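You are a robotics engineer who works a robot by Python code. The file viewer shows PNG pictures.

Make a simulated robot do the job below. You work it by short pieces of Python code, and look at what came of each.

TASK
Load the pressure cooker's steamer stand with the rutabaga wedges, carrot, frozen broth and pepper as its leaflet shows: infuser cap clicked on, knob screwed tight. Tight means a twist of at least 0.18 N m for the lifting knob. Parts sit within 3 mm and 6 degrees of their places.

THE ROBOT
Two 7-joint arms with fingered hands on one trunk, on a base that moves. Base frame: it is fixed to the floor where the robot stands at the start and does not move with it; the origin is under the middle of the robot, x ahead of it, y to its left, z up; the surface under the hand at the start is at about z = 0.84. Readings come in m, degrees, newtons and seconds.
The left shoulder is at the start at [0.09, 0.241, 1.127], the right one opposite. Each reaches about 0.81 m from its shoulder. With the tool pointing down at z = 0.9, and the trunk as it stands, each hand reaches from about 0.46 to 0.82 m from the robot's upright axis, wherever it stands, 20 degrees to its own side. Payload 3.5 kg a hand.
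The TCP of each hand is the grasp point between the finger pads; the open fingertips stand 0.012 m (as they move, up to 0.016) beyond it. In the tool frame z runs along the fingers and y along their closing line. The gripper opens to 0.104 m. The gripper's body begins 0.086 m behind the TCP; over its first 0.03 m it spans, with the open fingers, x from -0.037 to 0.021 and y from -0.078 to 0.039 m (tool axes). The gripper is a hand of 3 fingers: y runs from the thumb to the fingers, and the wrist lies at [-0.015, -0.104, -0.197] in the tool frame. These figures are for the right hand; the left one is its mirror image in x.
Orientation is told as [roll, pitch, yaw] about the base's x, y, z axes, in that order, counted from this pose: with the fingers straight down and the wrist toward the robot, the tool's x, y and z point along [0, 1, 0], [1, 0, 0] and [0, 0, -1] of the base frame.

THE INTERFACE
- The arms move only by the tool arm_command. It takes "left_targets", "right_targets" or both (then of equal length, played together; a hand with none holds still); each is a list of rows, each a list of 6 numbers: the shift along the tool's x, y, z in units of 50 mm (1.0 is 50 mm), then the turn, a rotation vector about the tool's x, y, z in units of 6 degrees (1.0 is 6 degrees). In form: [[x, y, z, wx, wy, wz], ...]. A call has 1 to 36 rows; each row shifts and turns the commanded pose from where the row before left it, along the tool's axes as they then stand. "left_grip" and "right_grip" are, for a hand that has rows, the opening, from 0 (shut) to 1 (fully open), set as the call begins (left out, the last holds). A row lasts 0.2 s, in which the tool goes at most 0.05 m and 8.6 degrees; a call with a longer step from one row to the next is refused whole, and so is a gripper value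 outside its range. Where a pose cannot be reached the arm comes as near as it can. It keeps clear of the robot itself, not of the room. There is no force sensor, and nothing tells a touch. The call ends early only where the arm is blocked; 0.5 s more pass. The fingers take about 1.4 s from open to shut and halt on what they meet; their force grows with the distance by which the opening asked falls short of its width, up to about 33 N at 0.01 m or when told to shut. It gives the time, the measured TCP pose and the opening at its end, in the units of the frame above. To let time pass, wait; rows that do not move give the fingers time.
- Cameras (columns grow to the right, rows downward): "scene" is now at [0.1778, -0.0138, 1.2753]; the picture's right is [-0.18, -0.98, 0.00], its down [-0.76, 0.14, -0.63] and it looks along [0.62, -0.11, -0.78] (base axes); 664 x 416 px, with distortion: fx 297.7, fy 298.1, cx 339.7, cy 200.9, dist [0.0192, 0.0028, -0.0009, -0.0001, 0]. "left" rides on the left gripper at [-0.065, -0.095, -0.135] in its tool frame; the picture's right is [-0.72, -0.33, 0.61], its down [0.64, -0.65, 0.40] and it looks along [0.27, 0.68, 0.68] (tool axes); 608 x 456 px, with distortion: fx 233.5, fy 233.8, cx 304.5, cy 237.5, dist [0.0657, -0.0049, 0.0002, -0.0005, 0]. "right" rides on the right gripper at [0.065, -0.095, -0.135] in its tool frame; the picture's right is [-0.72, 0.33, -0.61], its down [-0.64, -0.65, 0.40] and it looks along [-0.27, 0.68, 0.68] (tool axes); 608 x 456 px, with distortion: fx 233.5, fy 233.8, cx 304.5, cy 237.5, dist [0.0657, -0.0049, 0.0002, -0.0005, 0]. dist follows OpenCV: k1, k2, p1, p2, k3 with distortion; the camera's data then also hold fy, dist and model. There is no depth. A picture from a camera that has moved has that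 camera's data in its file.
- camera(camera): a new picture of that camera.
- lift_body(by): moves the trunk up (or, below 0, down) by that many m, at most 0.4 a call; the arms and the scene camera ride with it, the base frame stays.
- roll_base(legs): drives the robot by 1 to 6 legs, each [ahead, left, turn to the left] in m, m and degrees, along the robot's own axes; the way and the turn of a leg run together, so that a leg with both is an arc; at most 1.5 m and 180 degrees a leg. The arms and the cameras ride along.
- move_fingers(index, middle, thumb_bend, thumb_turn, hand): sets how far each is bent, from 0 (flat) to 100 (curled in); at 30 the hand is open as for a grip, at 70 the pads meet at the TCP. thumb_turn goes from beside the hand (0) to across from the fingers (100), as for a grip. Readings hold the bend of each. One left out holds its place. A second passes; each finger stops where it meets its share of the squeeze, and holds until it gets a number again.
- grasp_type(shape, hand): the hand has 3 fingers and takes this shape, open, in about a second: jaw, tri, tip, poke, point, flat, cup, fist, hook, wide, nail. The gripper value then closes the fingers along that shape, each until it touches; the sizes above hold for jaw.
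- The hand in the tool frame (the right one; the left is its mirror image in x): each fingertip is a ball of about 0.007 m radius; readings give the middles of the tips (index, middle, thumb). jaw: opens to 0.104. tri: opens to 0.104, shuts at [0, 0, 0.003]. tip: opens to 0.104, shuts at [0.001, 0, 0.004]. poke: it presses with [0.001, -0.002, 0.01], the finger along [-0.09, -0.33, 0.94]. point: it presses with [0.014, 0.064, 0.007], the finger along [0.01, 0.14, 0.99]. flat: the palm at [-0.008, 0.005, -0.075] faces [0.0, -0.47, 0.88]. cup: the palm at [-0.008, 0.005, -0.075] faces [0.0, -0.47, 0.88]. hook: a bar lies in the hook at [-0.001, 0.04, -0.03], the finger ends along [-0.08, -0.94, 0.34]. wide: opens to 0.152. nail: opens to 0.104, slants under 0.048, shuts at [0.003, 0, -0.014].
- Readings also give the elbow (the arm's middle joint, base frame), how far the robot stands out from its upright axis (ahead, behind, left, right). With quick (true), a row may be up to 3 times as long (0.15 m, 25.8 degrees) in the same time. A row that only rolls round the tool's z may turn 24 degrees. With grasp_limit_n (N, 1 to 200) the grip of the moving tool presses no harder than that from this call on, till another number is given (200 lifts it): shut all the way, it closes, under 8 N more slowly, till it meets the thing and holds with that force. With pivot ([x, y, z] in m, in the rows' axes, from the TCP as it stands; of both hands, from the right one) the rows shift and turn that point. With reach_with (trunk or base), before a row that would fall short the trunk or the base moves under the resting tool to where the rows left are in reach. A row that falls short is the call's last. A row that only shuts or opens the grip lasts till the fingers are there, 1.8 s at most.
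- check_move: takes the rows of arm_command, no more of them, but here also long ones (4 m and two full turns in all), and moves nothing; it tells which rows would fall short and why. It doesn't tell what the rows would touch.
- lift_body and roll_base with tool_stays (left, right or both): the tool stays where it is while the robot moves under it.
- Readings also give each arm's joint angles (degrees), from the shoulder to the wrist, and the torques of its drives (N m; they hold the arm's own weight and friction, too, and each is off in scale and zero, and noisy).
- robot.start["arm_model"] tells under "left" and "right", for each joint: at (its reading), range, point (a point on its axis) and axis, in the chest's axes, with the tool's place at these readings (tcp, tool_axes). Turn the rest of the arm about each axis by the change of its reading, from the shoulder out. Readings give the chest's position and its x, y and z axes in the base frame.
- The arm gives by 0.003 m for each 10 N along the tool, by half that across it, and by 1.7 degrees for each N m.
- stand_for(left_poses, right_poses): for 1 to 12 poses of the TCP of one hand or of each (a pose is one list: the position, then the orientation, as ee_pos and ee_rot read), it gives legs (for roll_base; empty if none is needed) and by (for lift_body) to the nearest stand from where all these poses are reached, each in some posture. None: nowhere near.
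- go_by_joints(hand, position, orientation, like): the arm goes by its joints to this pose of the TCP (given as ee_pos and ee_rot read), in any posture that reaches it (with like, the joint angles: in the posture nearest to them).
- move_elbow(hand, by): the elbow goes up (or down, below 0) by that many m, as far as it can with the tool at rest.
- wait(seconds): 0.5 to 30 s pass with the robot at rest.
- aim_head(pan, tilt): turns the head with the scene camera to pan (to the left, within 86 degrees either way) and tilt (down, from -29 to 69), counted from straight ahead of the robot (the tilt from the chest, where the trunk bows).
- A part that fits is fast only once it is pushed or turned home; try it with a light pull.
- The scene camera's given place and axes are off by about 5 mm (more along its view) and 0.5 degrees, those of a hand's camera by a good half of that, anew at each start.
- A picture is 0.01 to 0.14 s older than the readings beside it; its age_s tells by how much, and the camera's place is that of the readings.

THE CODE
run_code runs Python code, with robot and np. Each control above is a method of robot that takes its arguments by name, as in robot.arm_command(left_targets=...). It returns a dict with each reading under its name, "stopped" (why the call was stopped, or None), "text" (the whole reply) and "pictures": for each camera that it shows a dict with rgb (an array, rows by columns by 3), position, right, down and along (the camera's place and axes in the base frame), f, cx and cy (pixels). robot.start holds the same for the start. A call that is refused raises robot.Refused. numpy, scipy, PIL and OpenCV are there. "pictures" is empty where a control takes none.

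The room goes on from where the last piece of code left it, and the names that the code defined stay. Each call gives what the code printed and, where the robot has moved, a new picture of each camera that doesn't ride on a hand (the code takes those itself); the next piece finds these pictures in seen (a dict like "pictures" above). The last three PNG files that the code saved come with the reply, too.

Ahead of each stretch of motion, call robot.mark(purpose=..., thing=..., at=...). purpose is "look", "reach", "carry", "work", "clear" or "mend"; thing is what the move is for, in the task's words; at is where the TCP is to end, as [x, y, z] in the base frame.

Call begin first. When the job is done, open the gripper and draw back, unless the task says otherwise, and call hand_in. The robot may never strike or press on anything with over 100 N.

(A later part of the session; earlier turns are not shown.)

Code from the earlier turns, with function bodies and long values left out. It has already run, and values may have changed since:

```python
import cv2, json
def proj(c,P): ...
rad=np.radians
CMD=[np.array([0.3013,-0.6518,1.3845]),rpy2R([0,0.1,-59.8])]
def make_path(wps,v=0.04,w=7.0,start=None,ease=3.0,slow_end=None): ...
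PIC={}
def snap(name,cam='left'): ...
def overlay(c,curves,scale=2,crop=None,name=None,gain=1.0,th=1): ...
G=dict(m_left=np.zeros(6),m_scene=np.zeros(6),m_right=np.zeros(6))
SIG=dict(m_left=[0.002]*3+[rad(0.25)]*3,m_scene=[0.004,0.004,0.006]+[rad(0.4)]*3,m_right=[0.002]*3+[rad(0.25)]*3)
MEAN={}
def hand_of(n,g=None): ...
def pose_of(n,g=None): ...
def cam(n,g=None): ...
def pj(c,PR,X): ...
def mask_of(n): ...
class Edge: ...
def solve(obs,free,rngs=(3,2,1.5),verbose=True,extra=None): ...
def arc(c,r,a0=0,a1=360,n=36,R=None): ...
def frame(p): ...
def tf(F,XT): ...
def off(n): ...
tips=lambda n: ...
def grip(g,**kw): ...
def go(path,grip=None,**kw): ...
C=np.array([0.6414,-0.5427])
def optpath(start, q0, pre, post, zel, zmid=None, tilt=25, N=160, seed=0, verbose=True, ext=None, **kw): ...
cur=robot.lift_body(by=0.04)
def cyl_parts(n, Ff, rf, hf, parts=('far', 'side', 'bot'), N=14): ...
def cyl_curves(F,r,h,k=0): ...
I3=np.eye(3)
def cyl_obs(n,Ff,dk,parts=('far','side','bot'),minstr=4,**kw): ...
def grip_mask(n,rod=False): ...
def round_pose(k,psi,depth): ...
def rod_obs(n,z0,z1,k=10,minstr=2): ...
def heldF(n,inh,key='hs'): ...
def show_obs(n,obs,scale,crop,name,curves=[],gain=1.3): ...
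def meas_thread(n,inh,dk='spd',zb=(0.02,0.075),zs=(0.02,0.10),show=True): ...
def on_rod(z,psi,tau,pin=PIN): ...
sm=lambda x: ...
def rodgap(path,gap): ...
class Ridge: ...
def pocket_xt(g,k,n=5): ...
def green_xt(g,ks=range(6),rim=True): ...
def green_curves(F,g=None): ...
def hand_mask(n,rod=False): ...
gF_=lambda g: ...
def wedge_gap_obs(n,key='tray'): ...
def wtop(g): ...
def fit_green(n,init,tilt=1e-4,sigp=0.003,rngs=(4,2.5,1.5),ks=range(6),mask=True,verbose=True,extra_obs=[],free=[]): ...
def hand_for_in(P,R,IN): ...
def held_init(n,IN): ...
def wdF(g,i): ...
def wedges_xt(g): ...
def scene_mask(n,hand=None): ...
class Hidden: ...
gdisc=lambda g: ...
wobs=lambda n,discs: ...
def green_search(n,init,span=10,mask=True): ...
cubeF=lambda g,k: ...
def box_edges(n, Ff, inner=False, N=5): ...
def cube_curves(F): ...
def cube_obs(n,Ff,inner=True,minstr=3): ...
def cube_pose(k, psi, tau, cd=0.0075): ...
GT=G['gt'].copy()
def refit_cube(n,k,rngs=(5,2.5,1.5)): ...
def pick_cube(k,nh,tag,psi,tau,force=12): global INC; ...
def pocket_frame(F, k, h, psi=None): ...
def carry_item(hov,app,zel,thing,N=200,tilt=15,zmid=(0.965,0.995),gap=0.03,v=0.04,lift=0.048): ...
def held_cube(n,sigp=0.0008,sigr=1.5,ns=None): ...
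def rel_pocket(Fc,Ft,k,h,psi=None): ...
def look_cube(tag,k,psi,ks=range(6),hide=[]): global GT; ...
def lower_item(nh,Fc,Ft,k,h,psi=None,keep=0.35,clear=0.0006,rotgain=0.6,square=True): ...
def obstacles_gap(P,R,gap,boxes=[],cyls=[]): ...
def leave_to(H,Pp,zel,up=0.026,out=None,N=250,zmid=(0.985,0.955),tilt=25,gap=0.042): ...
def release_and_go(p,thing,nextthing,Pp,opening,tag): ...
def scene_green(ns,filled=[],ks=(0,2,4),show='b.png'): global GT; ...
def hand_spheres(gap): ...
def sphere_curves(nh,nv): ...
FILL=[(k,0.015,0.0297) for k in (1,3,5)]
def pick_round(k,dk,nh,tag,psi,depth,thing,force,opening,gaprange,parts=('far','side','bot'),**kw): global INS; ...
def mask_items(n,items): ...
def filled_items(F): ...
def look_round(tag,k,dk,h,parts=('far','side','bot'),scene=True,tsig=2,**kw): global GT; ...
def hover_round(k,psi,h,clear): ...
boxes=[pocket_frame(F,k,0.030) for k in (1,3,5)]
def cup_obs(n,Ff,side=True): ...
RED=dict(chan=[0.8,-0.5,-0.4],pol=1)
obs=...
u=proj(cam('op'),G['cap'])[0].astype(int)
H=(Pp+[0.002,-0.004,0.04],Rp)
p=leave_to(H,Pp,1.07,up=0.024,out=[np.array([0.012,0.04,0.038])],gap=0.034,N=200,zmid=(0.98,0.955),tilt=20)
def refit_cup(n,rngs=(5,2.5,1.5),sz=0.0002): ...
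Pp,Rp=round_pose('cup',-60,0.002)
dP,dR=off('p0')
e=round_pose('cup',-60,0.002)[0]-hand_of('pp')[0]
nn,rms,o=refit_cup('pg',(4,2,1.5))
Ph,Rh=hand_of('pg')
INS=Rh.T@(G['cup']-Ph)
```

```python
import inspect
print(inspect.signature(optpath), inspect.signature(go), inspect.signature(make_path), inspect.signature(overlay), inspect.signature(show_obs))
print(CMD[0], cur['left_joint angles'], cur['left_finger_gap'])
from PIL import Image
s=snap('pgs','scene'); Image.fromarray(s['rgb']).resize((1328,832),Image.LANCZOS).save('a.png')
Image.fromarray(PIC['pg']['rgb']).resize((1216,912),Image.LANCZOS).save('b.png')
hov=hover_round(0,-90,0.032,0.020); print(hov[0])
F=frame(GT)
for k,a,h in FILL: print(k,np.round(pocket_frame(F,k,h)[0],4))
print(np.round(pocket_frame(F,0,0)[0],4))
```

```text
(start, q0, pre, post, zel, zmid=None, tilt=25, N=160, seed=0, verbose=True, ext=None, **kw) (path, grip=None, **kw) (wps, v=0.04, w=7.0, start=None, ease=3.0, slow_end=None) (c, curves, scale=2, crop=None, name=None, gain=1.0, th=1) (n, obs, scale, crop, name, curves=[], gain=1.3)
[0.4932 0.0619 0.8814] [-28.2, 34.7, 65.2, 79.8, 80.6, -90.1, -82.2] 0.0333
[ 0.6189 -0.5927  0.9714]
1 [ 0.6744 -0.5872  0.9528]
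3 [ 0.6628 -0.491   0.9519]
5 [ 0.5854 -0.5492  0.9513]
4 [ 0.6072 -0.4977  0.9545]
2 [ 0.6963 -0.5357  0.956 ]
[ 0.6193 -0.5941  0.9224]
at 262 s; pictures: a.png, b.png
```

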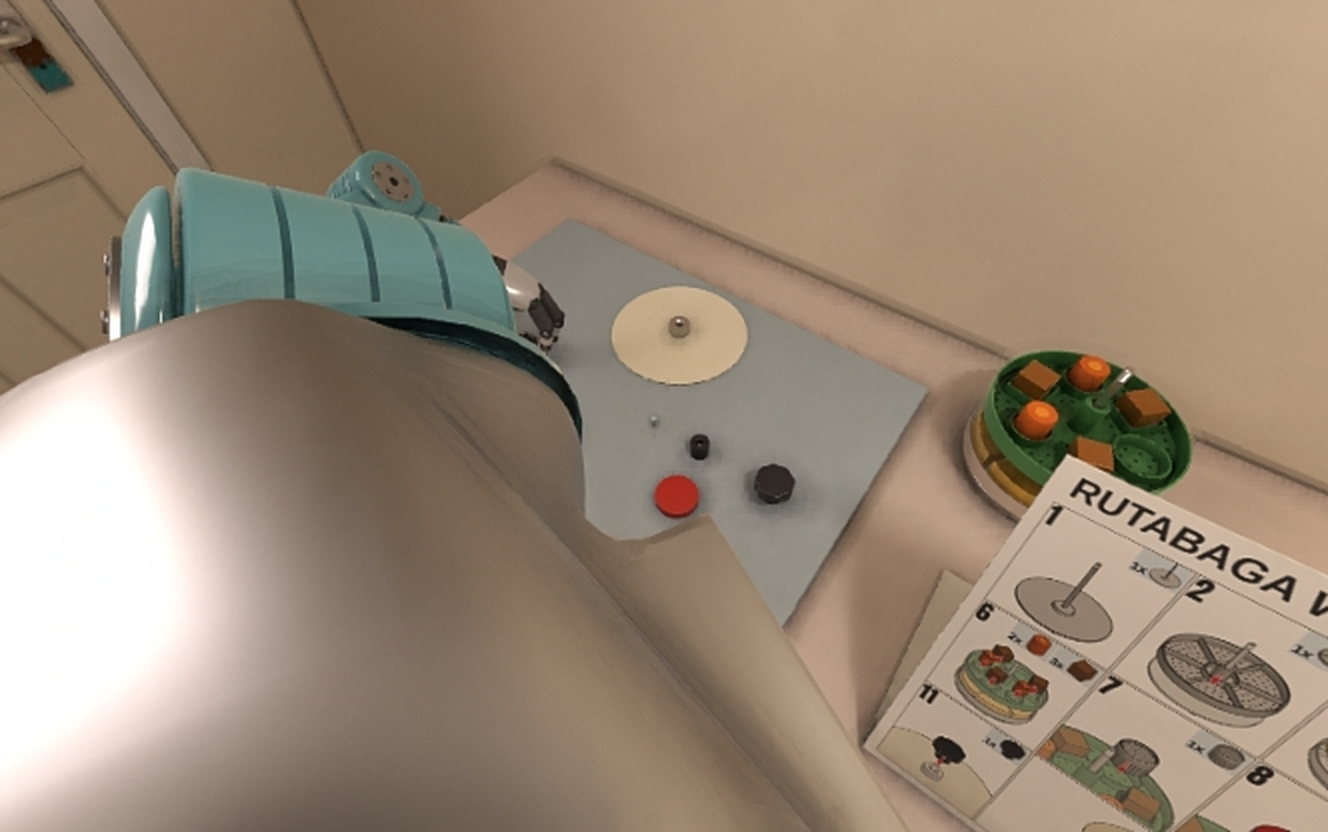

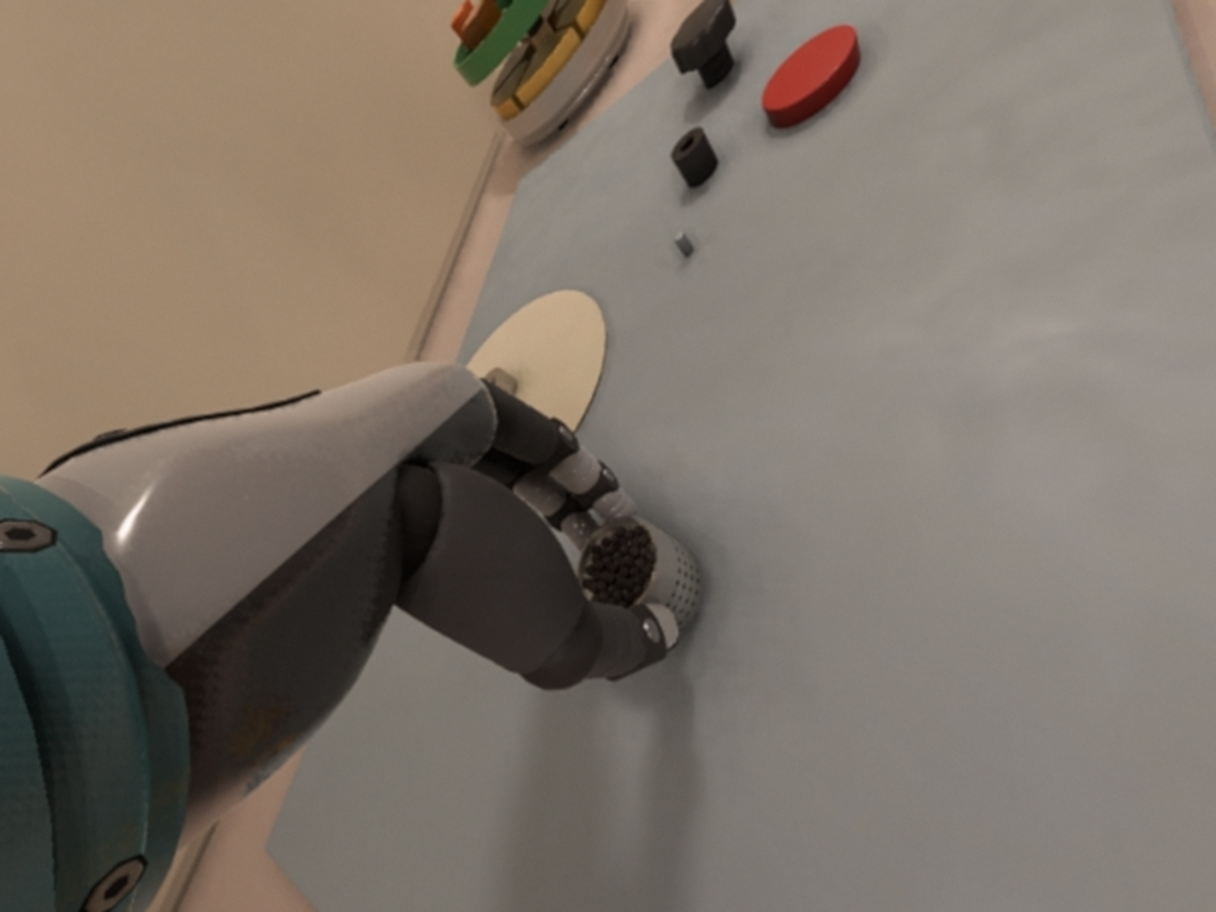

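```python
p=carry_item(hov,[np.array([-0.035,0.13,0.036]),np.array([-0.018,0.04,0.033]),np.array([-0.002,0.003,0.022])],1.11,'pepper infuser cup',tilt=0,zmid=(0.965,0.995),gap=0.033)
F=frame(GT)
def held_gap(p,inh,r,h):
    out=[]
    for P,R in p:
        c=P+R@inh; zb=c[2]-h; d=[np.hypot(max(0,np.linalg.norm(c[:2]-C)-r-0.004),max(0,zb-1.0085))]
        d.append(np.hypot(max(0,np.linalg.norm(c[:2]-C)-r-0.012),max(0,zb-0.9585)))
        for k,a,hh in FILL:
            Fk=pocket_frame(F,k,hh)
            if k%2:
                y=(c-Fk[0])@Fk[1]; d.append(np.hypot(max(0,np.linalg.norm(np.maximum(0,abs(y[:2])-a))-r),max(0,zb-Fk[0][2])))
            else: d.append(np.hypot(max(0,np.linalg.norm(c[:2]-Fk[0][:2])-r-a),max(0,zb-Fk[0][2])))
        out.append(min(d))
    return np.round(np.array(out)*1000).astype(int)
print(held_gap(p,INS,0.02,0.032))
print(np.round([a[0] for a in p],3))
print([round(float(np.degrees(np.arccos(-a[1][2,2]))),1) for a in p])
```

```text
cost 29.4 rows 22 [ 59.  13. -27.  57.  54. -76. -41.] m19 step 11 leaf 0.138 Ez 1.124 [-1 -1  4  0  0 -1 -1  2  0  0]
rod gap [134  98  64  37  25  27  17  15  15] z [0.888 0.908 0.937 0.948 0.953 0.957 0.962 0.968 0.975 0.982 0.988 0.994 0.998 1.002 1.005 1.007 1.007 1.006 1.004 0.996 0.978 0.971]
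carry 22 rows end [ 59.  13. -27.  57.  54. -76. -41.] margin 19 (j6) err 0.000 arm-leaflet 0.137 hand-leaflet 0.116 elbow zmin 1.06 elbow r 0.41 min|j6| 76
[535 535 527 490 451 412 373 335 296 258 219 180 142 104  67  34  24  23  17  19  14  14]
[[ 0.494  0.062  0.888]
 [ 0.494  0.062  0.908]
 [ 0.498  0.054  0.937]
 [ 0.503  0.017  0.948]
 [ 0.506 -0.022  0.953]
 [ 0.509 -0.061  0.957]
 [ 0.513 -0.099  0.962]
 [ 0.518 -0.138  0.968]
 [ 0.524 -0.176  0.975]
 [ 0.53  -0.214  0.982]
 [ 0.537 -0.252  0.988]
 [ 0.544 -0.291  0.994]
 [ 0.552 -0.329  0.998]
 [ 0.561 -0.367  1.002]
 [ 0.571 -0.405  1.005]
 [ 0.58  -0.443  1.007]
 [ 0.587 -0.482  1.007]
 [ 0.594 -0.52   1.006]
 [ 0.603 -0.559  1.004]
 [ 0.616 -0.587  0.996]
 [ 0.619 -0.593  0.978]
 [ 0.619 -0.593  0.971]]
code158:17: RuntimeWarning: invalid value encountered in arccos
  print([round(float(np.degrees(np.arccos(-a[1][2,2]))),1) for a in p])
[nan, nan, 0.0, 0.0, 0.0, 0.0, 0.0, 0.0, 0.0, nan, 0.0, 0.0, 0.0, nan, 0.0, nan, 0.0, 0.0, 0.0, 0.0, 0.0, 0.0]
at 262 s; pictures: none, as the robot has not moved
```

```python
go(p); snap('ph'); snap('phs','scene')
print(cur['left_finger_gap'],np.round(off('ph')[0]*1000,1))
n='ph'
overlay(cam(n),green_curves(frame(GT))+cyl_curves((hand_of(n)[0]+hand_of(n)[1]@INS,I3),*G['cupd']),5,(220,190,480,420),'a.png',gain=1.3)
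overlay(cam('phs'),[],8,(480,140,620,260),'b.png',gain=1.3)
```

```text
t 267.0 stopped None pos [ 0.6176 -0.5941  0.969 ] dP(mm) [-1.3 -1.4 -2.4] dR [-0.1 -0.1  0.2] gap 0.0324 bend [58.0, 58.0, 58.0, 100.0]
   q [58.3, 12.1, -26.5, 56.6, 53.4, -75.8, -41.8] elbow [0.4377, -0.2923, 1.1226] chest z 1.2799 tq [13.87, 0.38, 3.59, 3.99, 0.48, 0.53, 0.04]
0.0324 [2.1 1.  2.3]
at 267 s; pictures: scene, a.png, b.png
```

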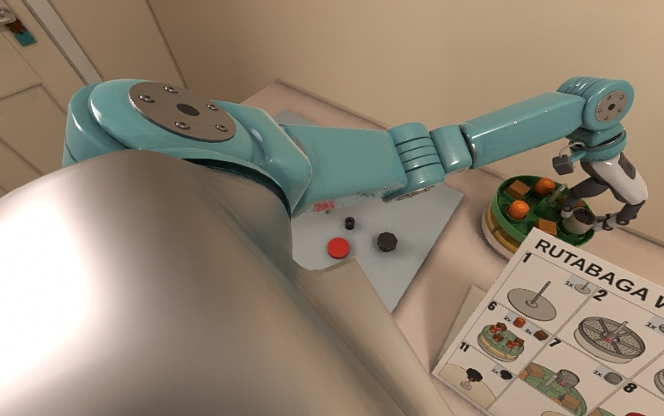

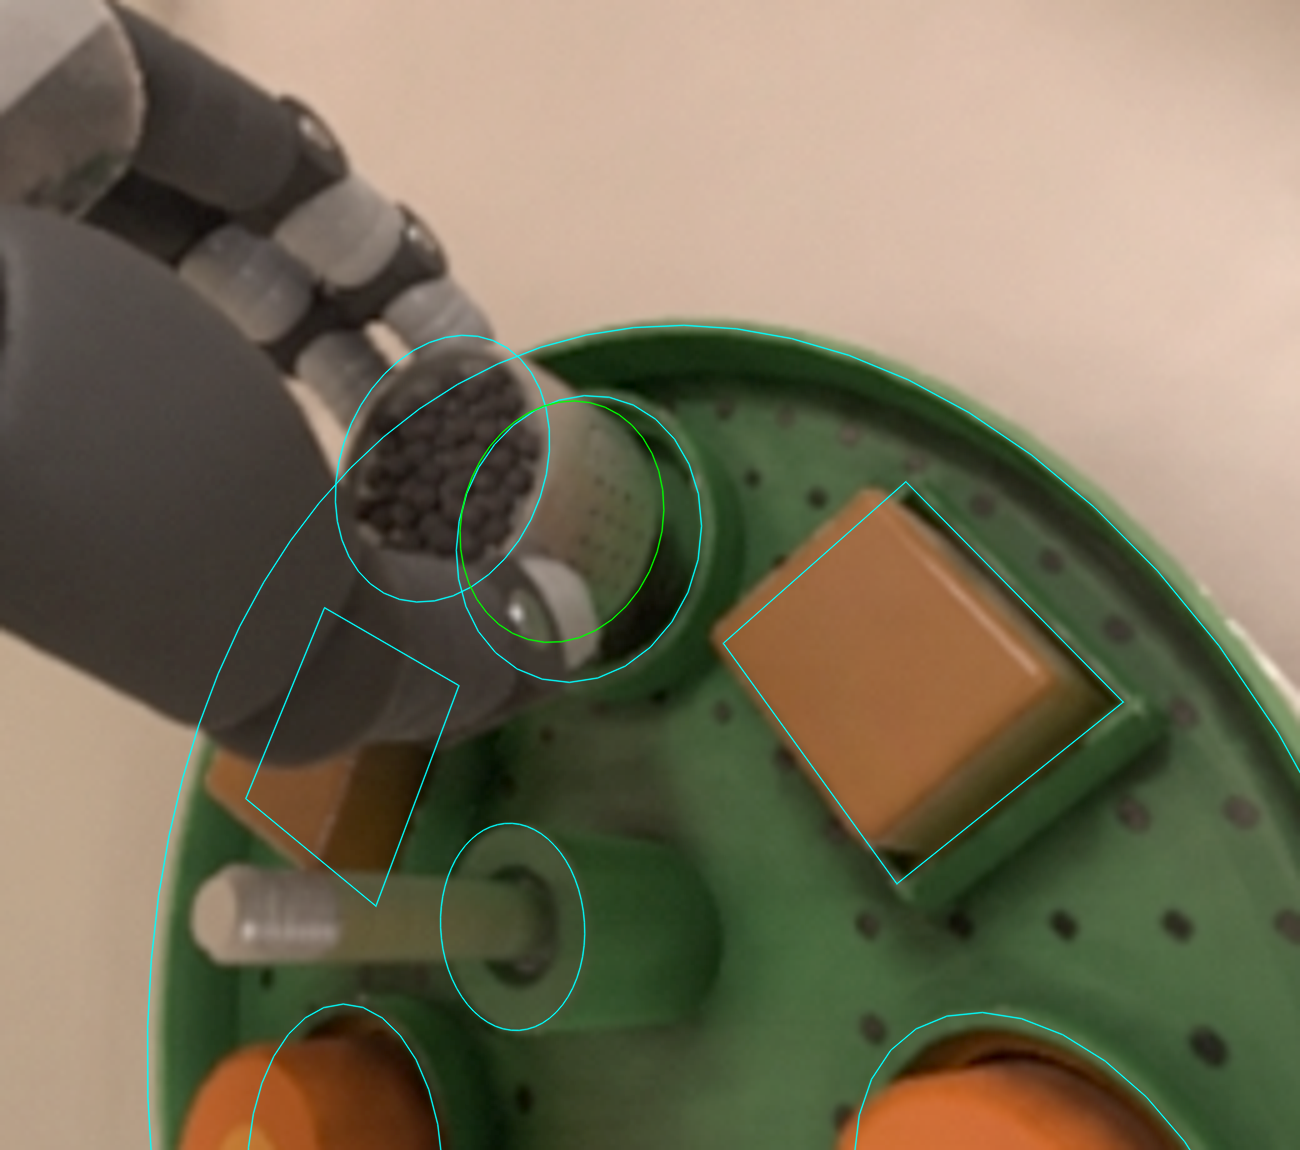

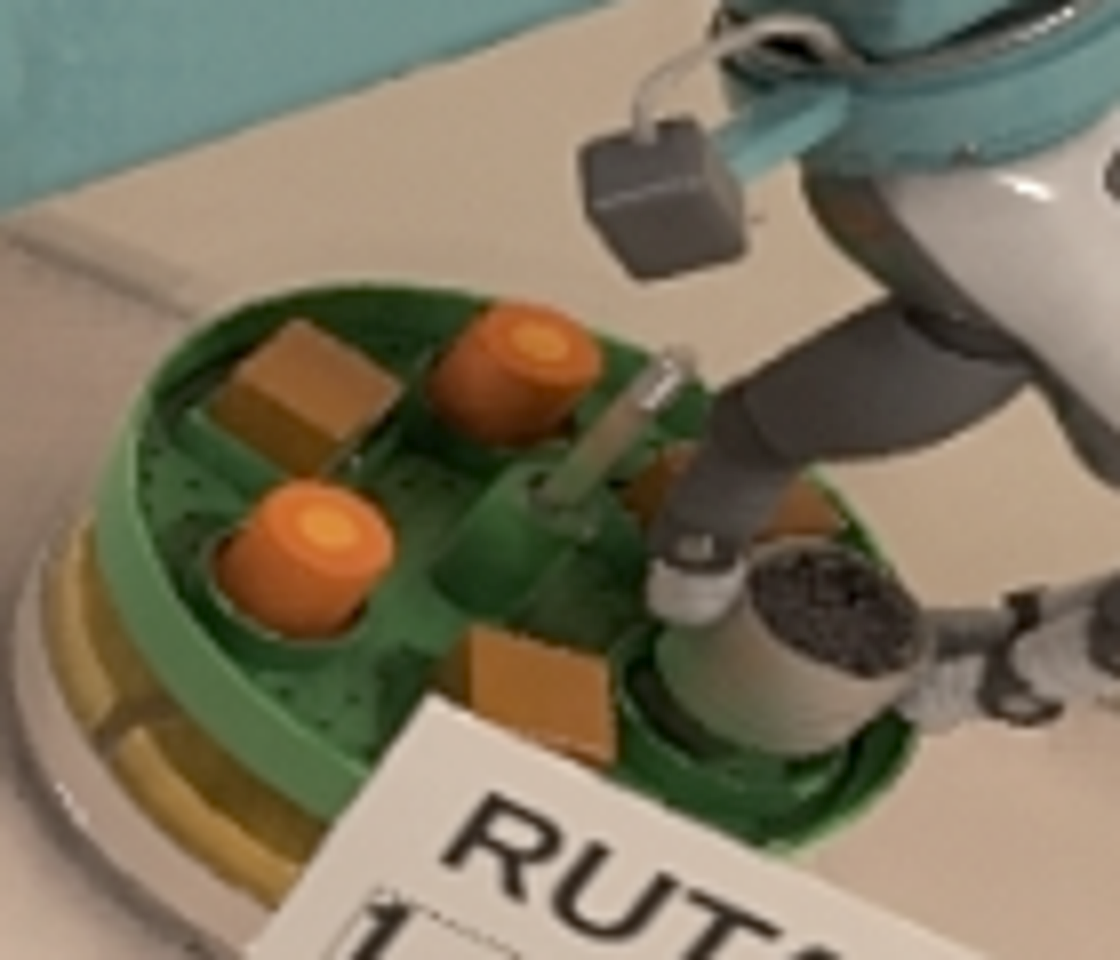

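```python
n,ns='ph','phs'; hand_mask(n,rod=True); G['hs']=np.zeros(5); SIG['hs']=[0.0015,0.0015,0.002,rad(4),rad(4)]; Fh=heldF(n,INS)
mask_items(n,filled_items(frame(GT))+[(Fh(G),-0.022,0.032)])
F,obs=fit_green(n,green_search(n,GT.copy(),6,mask=False),tilt=0.03,mask=False,verbose=False,sigp=0.002); GT=G['gt'].copy(); print(GT,np.degrees(GT[3:]))
print([(o.name,len(r_),round(float(np.sqrt(np.mean(r_**2))*o.sig),2)) for o in obs for r_ in [o.res(G,pose_of(n))] if len(r_)])
grip_mask(n,rod=True); o=cup_obs(n,Fh); solve(o,['hs'],rngs=(4,2,1.5),verbose=False); Fc=Fh(G)
print('held: slip mm',np.round(G['hs'][:3]*1000,1),'tilt',np.round(np.degrees(G['hs'][3:]),1),[(len(r_),round(float(np.sqrt(np.mean(r_**2))*x.sig),2)) for x in o for r_ in [x.res(G,pose_of(x.n))] if len(r_)])
print('bottom vs pocket mm',np.round((Fc[0]-0.032*Fc[1][:,2]-pocket_frame(F,0,0)[0])*1000,1),'off',np.round(off(n)[0]*1000,1))
show_obs(n,obs+o,8,(260,230,400,350),'a.png',green_curves(F)+cyl_curves(Fc,*G['cupd']))
overlay(cam(ns),green_curves(F)+cyl_curves(Fc,*G['cupd']),12,(530,180,620,260),'b.png',gain=1.3)
```

```text
green centre [ 0.6406 -0.542   0.9217] yaw -113.2 tilt [-0.78 -0.39]
[ 0.6406 -0.542   0.9217 -1.9758 -0.0136 -0.0068] [-113.2047   -0.7801   -0.3901]
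[('ridge', 35, 0.6), ('rim', 18, 0.34), ('dots', 62, 0.6)]
held: slip mm [0.1 0.7 1. ] tilt [-0.  -3.4] [(18, 0.55), (11, 0.27)]
bottom vs pocket mm [ 1.7 -2.2 16.8] off [2.1 1.  2.3]
at 267 s; pictures: a.png, b.png
```

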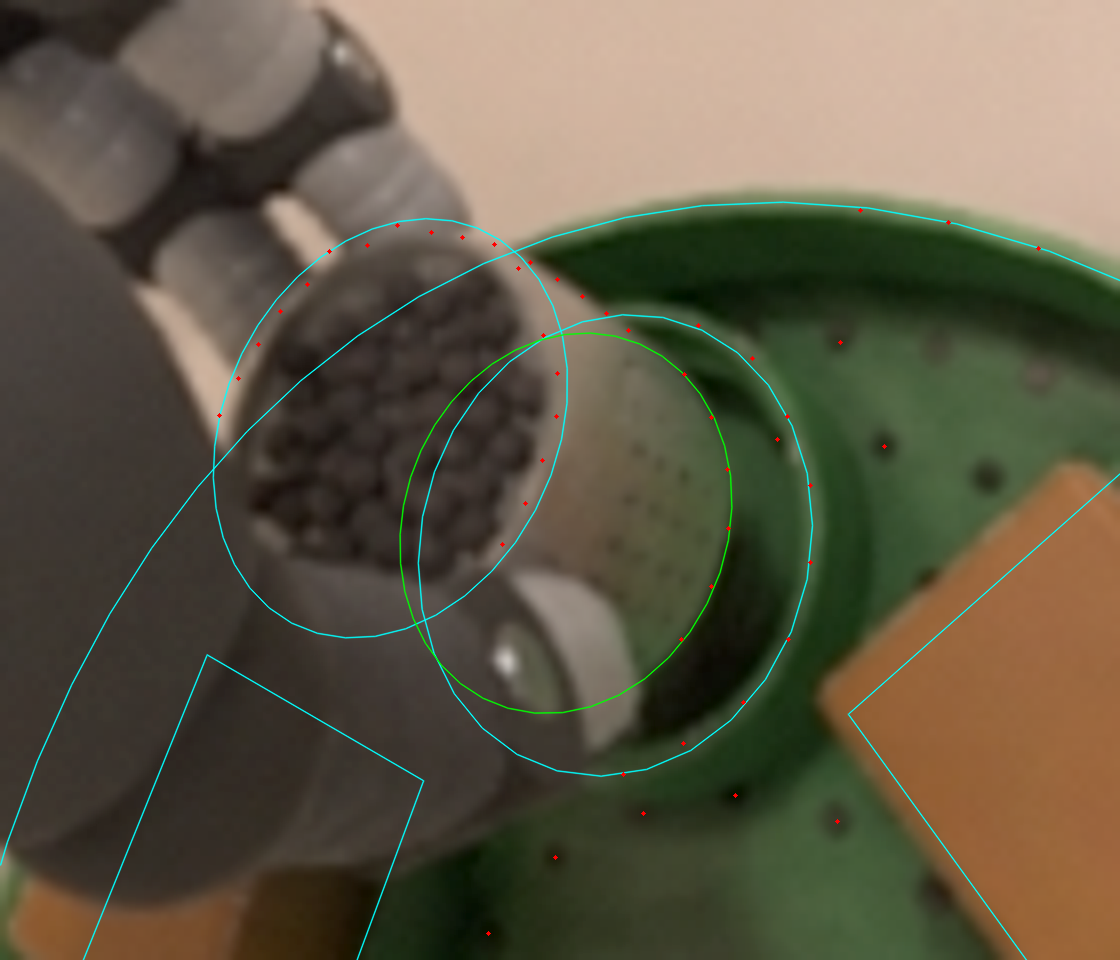

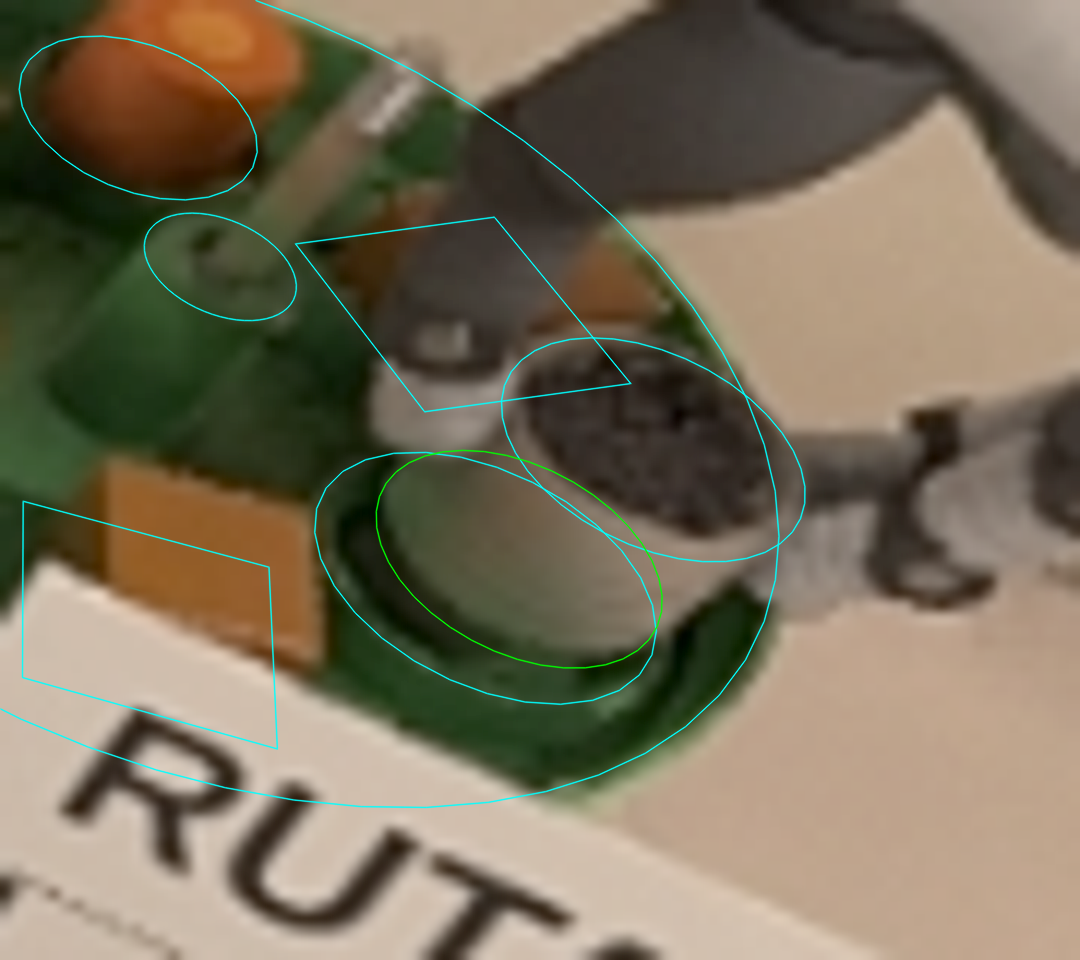

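```python
scene_mask(ns,n); m=PIC[ns]['mask']; mask_items(ns,filled_items(frame(GT))+[(Fh(G),-0.021,0.032)]); mg=m.copy()
og=[Ridge(ns,lambda g:tf(gF_(g),green_xt(g,(0,2,3,4),rim=False)),minstr=1.5,w=1.1,sig=0.5),Ridge(ns,lambda g:tf(gF_(g),green_xt(g,[])),minstr=1.5,w=1.1,sig=0.9)]
solve(og,['d_'+ns],rngs=(2.5,1.5,1.2),verbose=True)
PIC[ns].pop('mask',None); m=mask_of(ns).copy(); Ph,Rh=hand_of(n)
for t,ext in zip(PIC[n]['state']['left_fingertips'],(0.004,0.004,-0.003)):
    for e_ in (0,ext,2*ext):
        u=pj(PIC[ns],pose_of(ns),Ph+Rh@(np.array(t)+[0,e_,-abs(e_)*0.4]))[0]; cv2.circle(m,(int(round(u[0])),int(round(u[1]))),5,0,-1)
PIC[ns]['mask']=m
oc=cup_obs(n,Fh)+cyl_obs(ns,Fh,'cupd',('side','bot'),minstr=3)
solve(oc,['hs'],rngs=(3,2,1.5),verbose=True); Fc=Fh(G)
print('held: slip mm',np.round(G['hs'][:3]*1000,1),'tilt',np.round(np.degrees(G['hs'][3:]),1))
print('bottom vs pocket mm',np.round((Fc[0]-0.032*Fc[1][:,2]-pocket_frame(F,0,0)[0])*1000,1))
show_obs(n,oc,8,(260,230,400,350),'a.png',cyl_curves(Fc,*G['cupd']))
show_obs(ns,oc+og,12,(530,180,620,260),'b.png',green_curves(F)[:1]+cyl_curves(Fc,*G['cupd']))
overlay(cam(ns),[],16,(550,195,610,245),'c.png',gain=1.5)
```

```text
phs/ridge:28,0.29 phs/ridge:22,0.54
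d_phs [ 0.3  0.3 -0.7] [0.03 0.07 0.04] +- [0.8 0.8 0.9] [0.08 0.07 0.08]
ph/rim:17,0.55 ph/side:11,0.46 phs/cupd:13,0.37
hs [-0.0005 -0.0005 -0.0009  0.0065 -0.0673] +- [0.0002 0.0004 0.0005 0.0106 0.01  ]
held: slip mm [-0.5 -0.5 -0.9] tilt [ 0.4 -3.9]
bottom vs pocket mm [ 1.3 -0.7 18.7]
at 267 s; pictures: a.png, b.png, c.png
```

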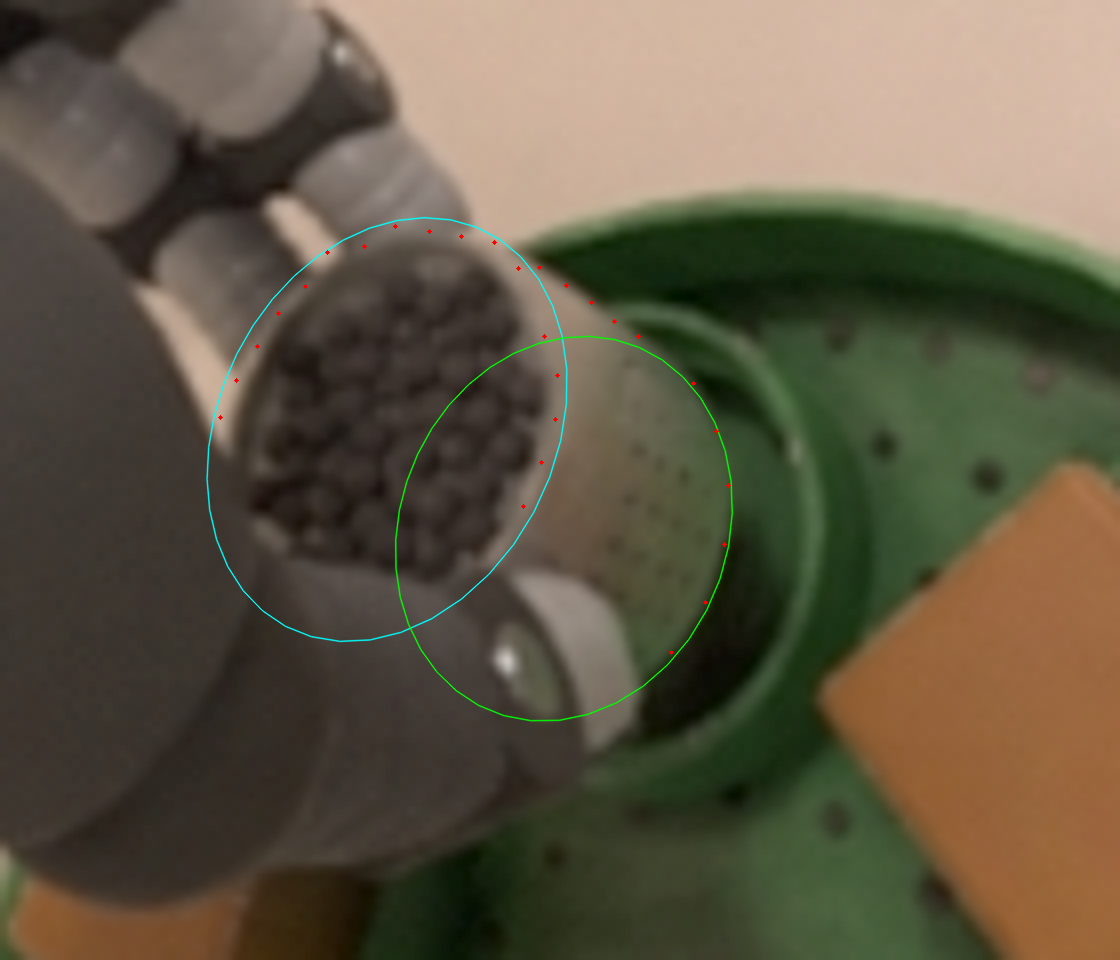

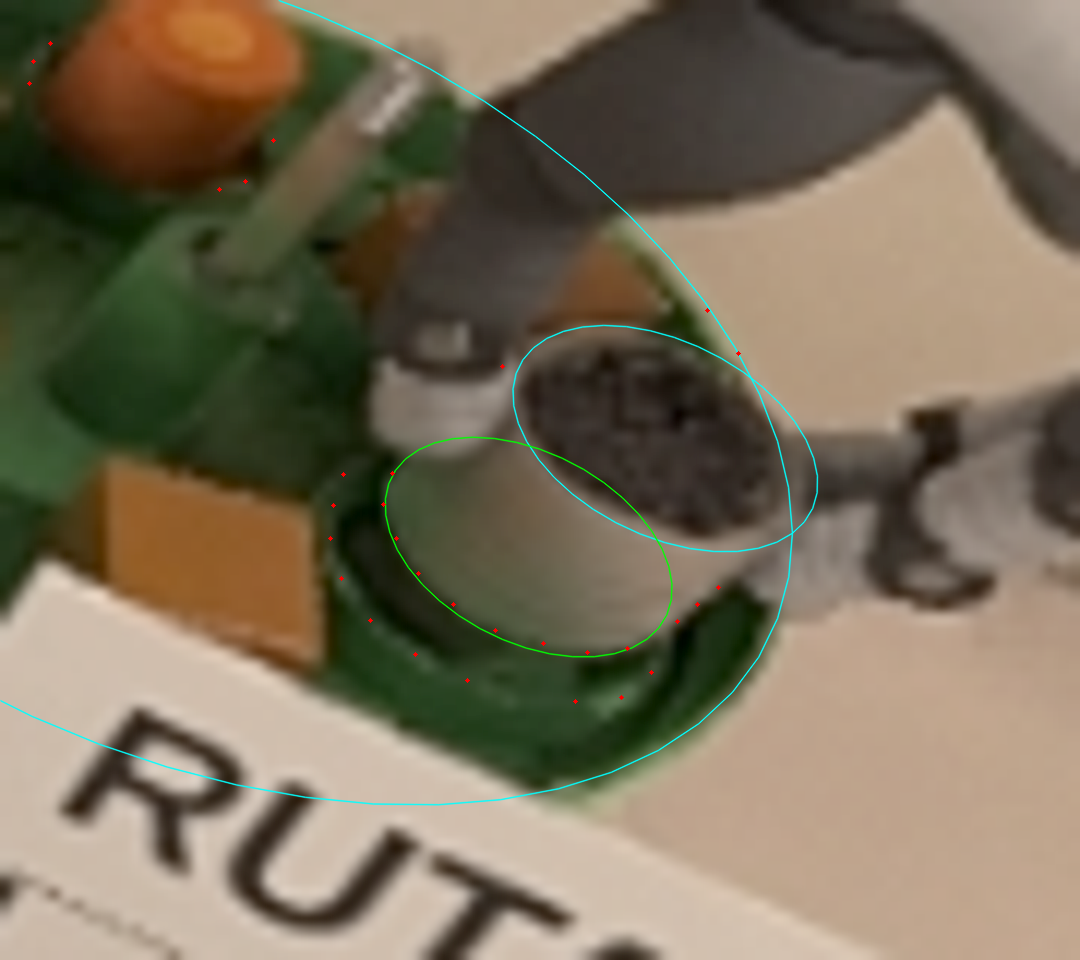

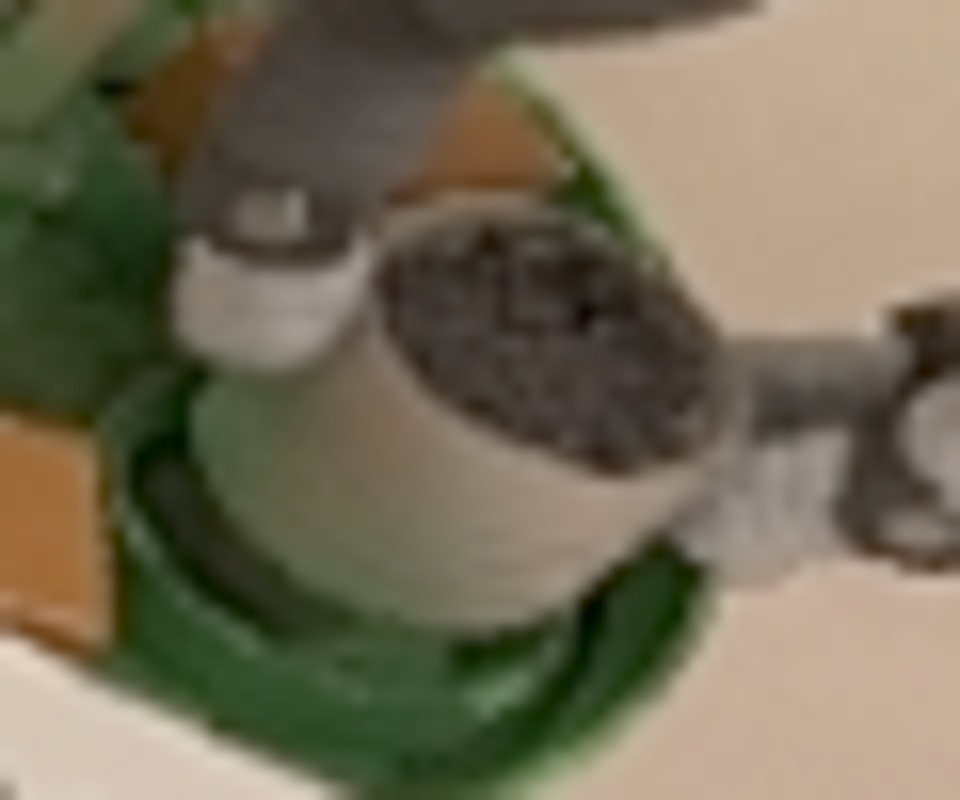

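```python
G['hs']=np.array([-0.0002,0.0001,0.0,0.003,-0.063]); Fc=Fh(G)
print('bottom vs pocket mm',np.round((Fc[0]-0.032*Fc[1][:,2]-pocket_frame(F,0,0)[0])*1000,1))
lower_item('ph',Fc,F,0,0.032,square=False,rotgain=0.6,clear=0.0008)
snap('pl'); snap('pls','scene'); n='pl'
print(np.round(off(n)[0]*1000,1))
overlay(cam(n),green_curves(F)+cyl_curves(pocket_frame(F,0,0.032),*G['cupd'])[:1],7,(250,220,410,360),'a.png',gain=1.3)
overlay(cam('pls'),[],10,(510,170,620,260),'b.png',gain=1.3)
```

```text
bottom vs pocket mm [ 1.5 -1.5 17.8]
correction mm [ -1.2   1.4 -18.5]
t 268.5 stopped None pos [ 0.6174 -0.592   0.952 ] dP(mm) [-0.3 -0.7 -0.9] dR [-0.13 -0.23  0.22] gap 0.0325 bend [57.0, 57.0, 57.0, 100.0]
   q [57.6, 11.6, -25.7, 53.4, 54.7, -74.3, -44.3] elbow [0.4344, -0.291, 1.1195] chest z 1.2799 tq [13.75, 0.44, 3.36, 4.53, 0.6, 0.34, 0.07]
[0.7 0.4 0.6]
at 268 s; pictures: scene, a.png, b.png
```

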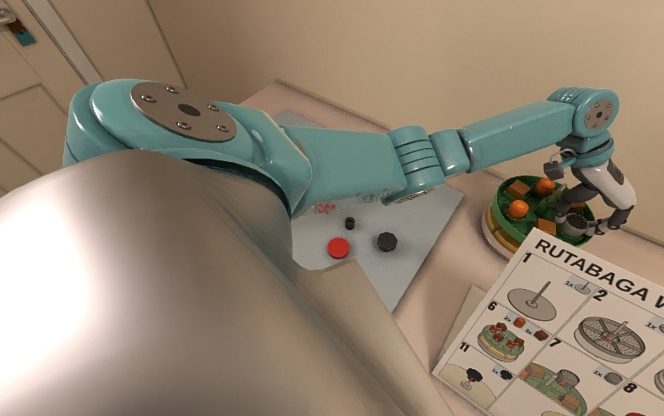

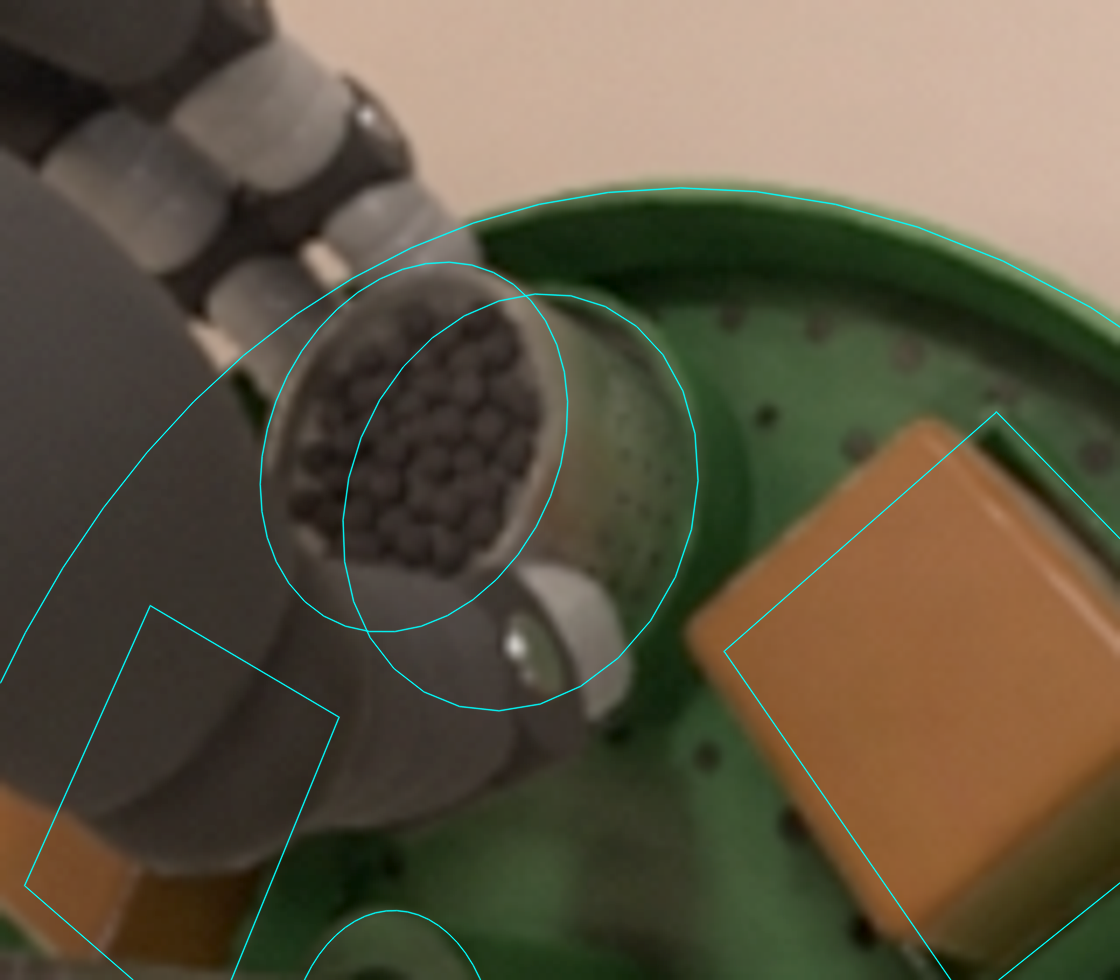

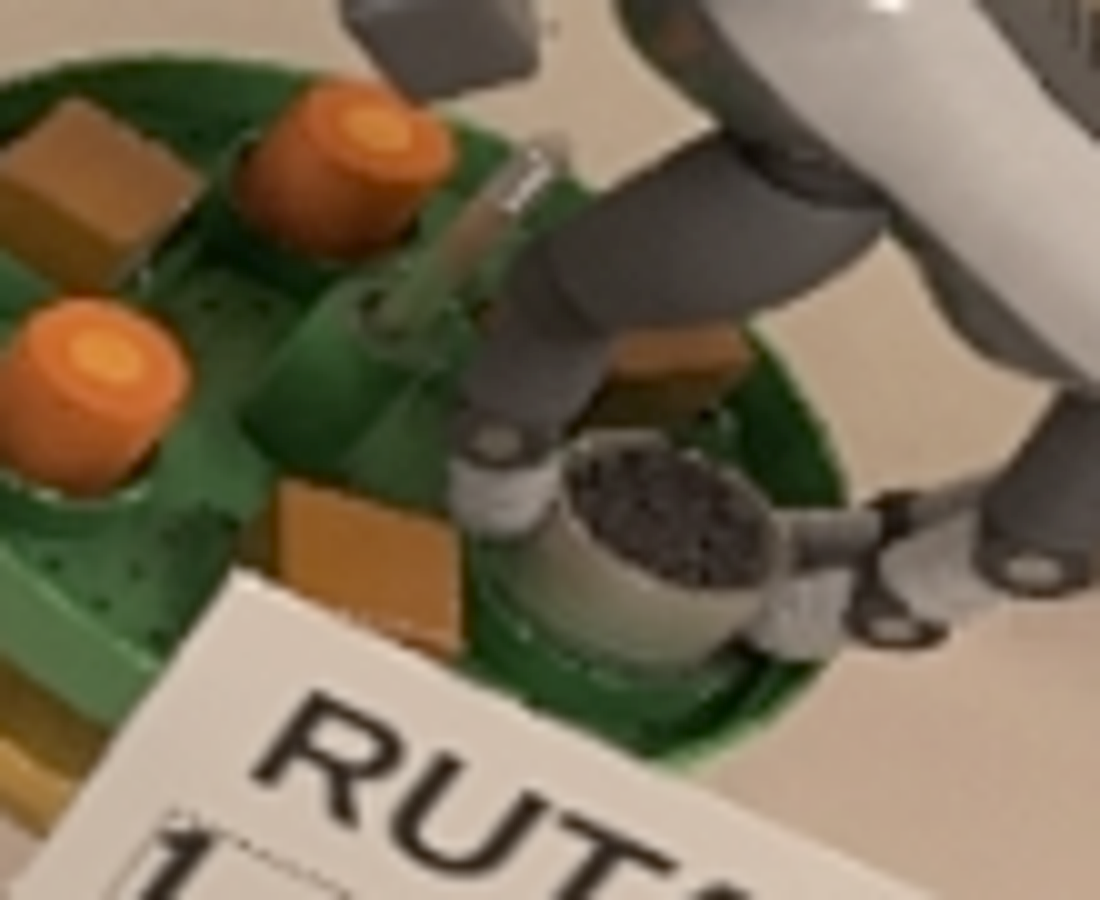

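```python
print(cur['left_fingertips'])
rows=sorted({(round(c['state']['left_finger_gap'],4),tuple(np.round(np.array(c['state']['left_fingertips']).ravel(),4))) for c in PIC.values() if 'state' in c and 'left_fingertips' in c['state']})
last=0
for g_,t in rows:
    if g_-last>0.003: print(g_,t); last=g_
boxes=[pocket_frame(F,k,h) for k,a,h in FILL if k%2]; cyls=[(np.r_[C,0.9585],0.0125),(np.r_[C,1.0085],0.004)]
Ph,Rh=hand_of('pl')
for g_ in (0.036,0.044,0.047,0.052,0.058): print(g_,obstacles_gap(Ph,Rh,g_,boxes,cyls))
print(G['cap'],G['capd'],RED,G['sp2'],G['knob'])
overlay(cam('pg'),cyl_curves((G['cap'],I3),*G['capd']),10,(325,0,445,100),'a.png',gain=1.3)
```

```text
[[-0.006, 0.024, 0.0037], [0.0109, 0.024, 0.0038], [-0.0009, -0.0239, 0.0027]]
Traceback (most recent call last):
  File "code163", line 2, in <module>
    rows=sorted({(round(c['state']['left_finger_gap'],4),tuple(np.round(np.array(c['state']['left_fingertips']).ravel(),4))) for c in PIC.values() if 'state' in c and 'left_fingertips' in c['state']})
                        ~~~~~~~~~~^^^^^^^^^^^^^^^^^^^
KeyError: 'left_finger_gap'
at 268 s; pictures: none, as the robot has not moved
```

```python
rows=sorted({(round(c['state']['left_finger_gap'],4),tuple(map(float,np.round(np.array(c['state']['left_fingertips']).ravel(),4)))) for c in PIC.values() if 'state' in c and 'left_fingertips' in c['state'] and 'left_finger_gap' in c['state']})
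last=0
for g_,t in rows:
    if g_-last>0.003: print(g_,t); last=g_
boxes=[pocket_frame(F,k,h) for k,a,h in FILL if k%2]; cyls=[(np.r_[C,0.9585],0.0125),(np.r_[C,1.0085],0.004)]
Ph,Rh=hand_of('pl')
for g_ in (0.036,0.044,0.047,0.052,0.058): print(g_,obstacles_gap(Ph,Rh,g_,boxes,cyls))
print(G['cap'],G['capd'],RED,G['sp2'],G['knob'])
print(np.round(hand_spheres(0.046),4))
overlay(cam('pg'),cyl_curves((G['cap'],I3),*G['capd']),10,(325,0,445,100),'a.png',gain=1.3)
```

```text
0.0102 (-0.0067, 0.0118, 0.0058, 0.0112, 0.0148, 0.0044, -0.0002, -0.0141, 0.0032)
0.0138 (-0.006, 0.0132, 0.004, 0.0111, 0.0148, 0.0035, -0.0004, -0.0157, 0.0032)
0.0212 (-0.0059, 0.017, 0.004, 0.0114, 0.0181, 0.0034, -0.0002, -0.0202, 0.0031)
0.0244 (-0.0062, 0.0183, 0.0042, 0.011, 0.0184, 0.0034, 0.0005, -0.0192, 0.0026)
0.0275 (-0.0069, 0.0185, 0.0031, 0.0105, 0.0201, 0.0042, -0.0002, -0.0207, 0.003)
0.0324 (-0.0067, 0.0233, 0.0046, 0.0104, 0.0231, 0.0036, -0.0009, -0.0245, 0.003)
0.0358 (-0.0055, 0.0249, 0.0039, 0.011, 0.025, 0.0035, -0.0009, -0.026, 0.0036)
0.0391 (-0.0059, 0.0276, 0.0043, 0.0101, 0.0266, 0.0045, 0.0002, -0.0278, 0.0033)
0.0428 (-0.0061, 0.0297, 0.0043, 0.0116, 0.0294, 0.0041, 0.0, -0.0293, 0.0032)
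0.0466 (-0.0068, 0.029, 0.0033, 0.0108, 0.0295, 0.0034, 0.0003, -0.0353, 0.0026)
0.0501 (-0.0056, 0.0327, 0.0033, 0.0111, 0.0329, 0.0043, 0.0004, -0.0341, 0.0027)
0.0566 (-0.0064, 0.0358, 0.004, 0.0112, 0.0356, 0.0036, -0.0002, -0.0371, 0.0029)
0.0606 (-0.0062, 0.041, 0.004, 0.0115, 0.0421, 0.0034, -0.0012, -0.0342, 0.003)
0.0713 (-0.0057, 0.0427, 0.0045, 0.011, 0.0442, 0.0033, -0.0005, -0.0445, 0.0029)
0.1038 (-0.0064, 0.0577, 0.0026, 0.0116, 0.0596, 0.0041, -0.0003, -0.0589, 0.0021)
0.036 [31.7 57.3  7.3  9.6 13.3]
0.044 [33.5 53.8  7.4  8.1 12.9]
0.047 [34.3 52.5  7.3  7.6 12.7]
0.052 [35.6 50.4  7.5  6.6 12.5]
0.058 [37.4 47.8  7.8  5.6 12.2]
[ 0.4074 -0.2026  0.8626] [0.023  0.0103] {'chan': [0.8, -0.5, -0.4], 'pol': 1} [ 0.4721 -0.1963  0.8719] [ 0.4606 -0.2904  0.8791]
[[-0.0065  0.03    0.004   0.0072]
 [-0.0069  0.0329 -0.0004  0.0075]
 [-0.0072  0.0358 -0.0048  0.0079]
 [-0.0076  0.0387 -0.0093  0.0082]
 [-0.0076  0.0387 -0.0093  0.0082]
 [-0.0082  0.042  -0.0156  0.0087]
 [-0.0087  0.0452 -0.022   0.0093]
 [-0.0092  0.0485 -0.0284  0.0098]
 [-0.0092  0.0485 -0.0284  0.0098]
 [-0.0102  0.0416 -0.0409  0.0105]
 [-0.0111  0.0348 -0.0535  0.0113]
 [-0.012   0.028  -0.066   0.012 ]
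 [ 0.011   0.03    0.004   0.0072]
 [ 0.011   0.0329 -0.0004  0.0075]
 [ 0.011   0.0358 -0.0048  0.0079]
 [ 0.011   0.0387 -0.0093  0.0082]
 [ 0.011   0.0387 -0.0093  0.0082]
 [ 0.011   0.042  -0.0156  0.0087]
 [ 0.011   0.0452 -0.022   0.0093]
 [ 0.011   0.0485 -0.0284  0.0098]
 [ 0.011   0.0485 -0.0284  0.0098]
 [ 0.011   0.0416 -0.0409  0.0105]
 [ 0.011   0.0348 -0.0535  0.0113]
 [ 0.011   0.028  -0.066   0.012 ]
 [ 0.     -0.03    0.003   0.008 ]
 [-0.001  -0.035  -0.0055  0.0085]
 [-0.002  -0.04   -0.014   0.009 ]
 [-0.002  -0.04   -0.014   0.009 ]
 [-0.003  -0.0395 -0.0295  0.0105]
 [-0.004  -0.0391 -0.045   0.012 ]
 [-0.004  -0.0391 -0.045   0.012 ]
 [-0.0045 -0.0343 -0.0575  0.0135]
 [-0.005  -0.0294 -0.07    0.015 ]
 [-0.005  -0.0294 -0.07    0.015 ]
 [-0.005  -0.0297 -0.0825  0.0145]
 [-0.005  -0.03   -0.095   0.014 ]
 [-0.009   0.022  -0.078   0.013 ]
 [-0.009   0.002  -0.093   0.013 ]
 [-0.009  -0.018  -0.108   0.013 ]
 [-0.009  -0.038  -0.123   0.013 ]
 [-0.009  -0.058  -0.138   0.013 ]
 [ 0.008   0.022  -0.078   0.013 ]
 [ 0.008   0.002  -0.093   0.013 ]
 [ 0.008  -0.018  -0.108   0.013 ]
 [ 0.008  -0.038  -0.123   0.013 ]
 [ 0.008  -0.058  -0.138   0.013 ]
 [ 0.022   0.022  -0.078   0.013 ]
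 [ 0.022   0.002  -0.093   0.013 ]
 [ 0.022  -0.018  -0.108   0.013 ]
 [ 0.022  -0.038  -0.123   0.013 ]
 [ 0.022  -0.058  -0.138   0.013 ]
 [-0.072  -0.108  -0.147   0.028 ]]
at 268 s; pictures: a.png
```

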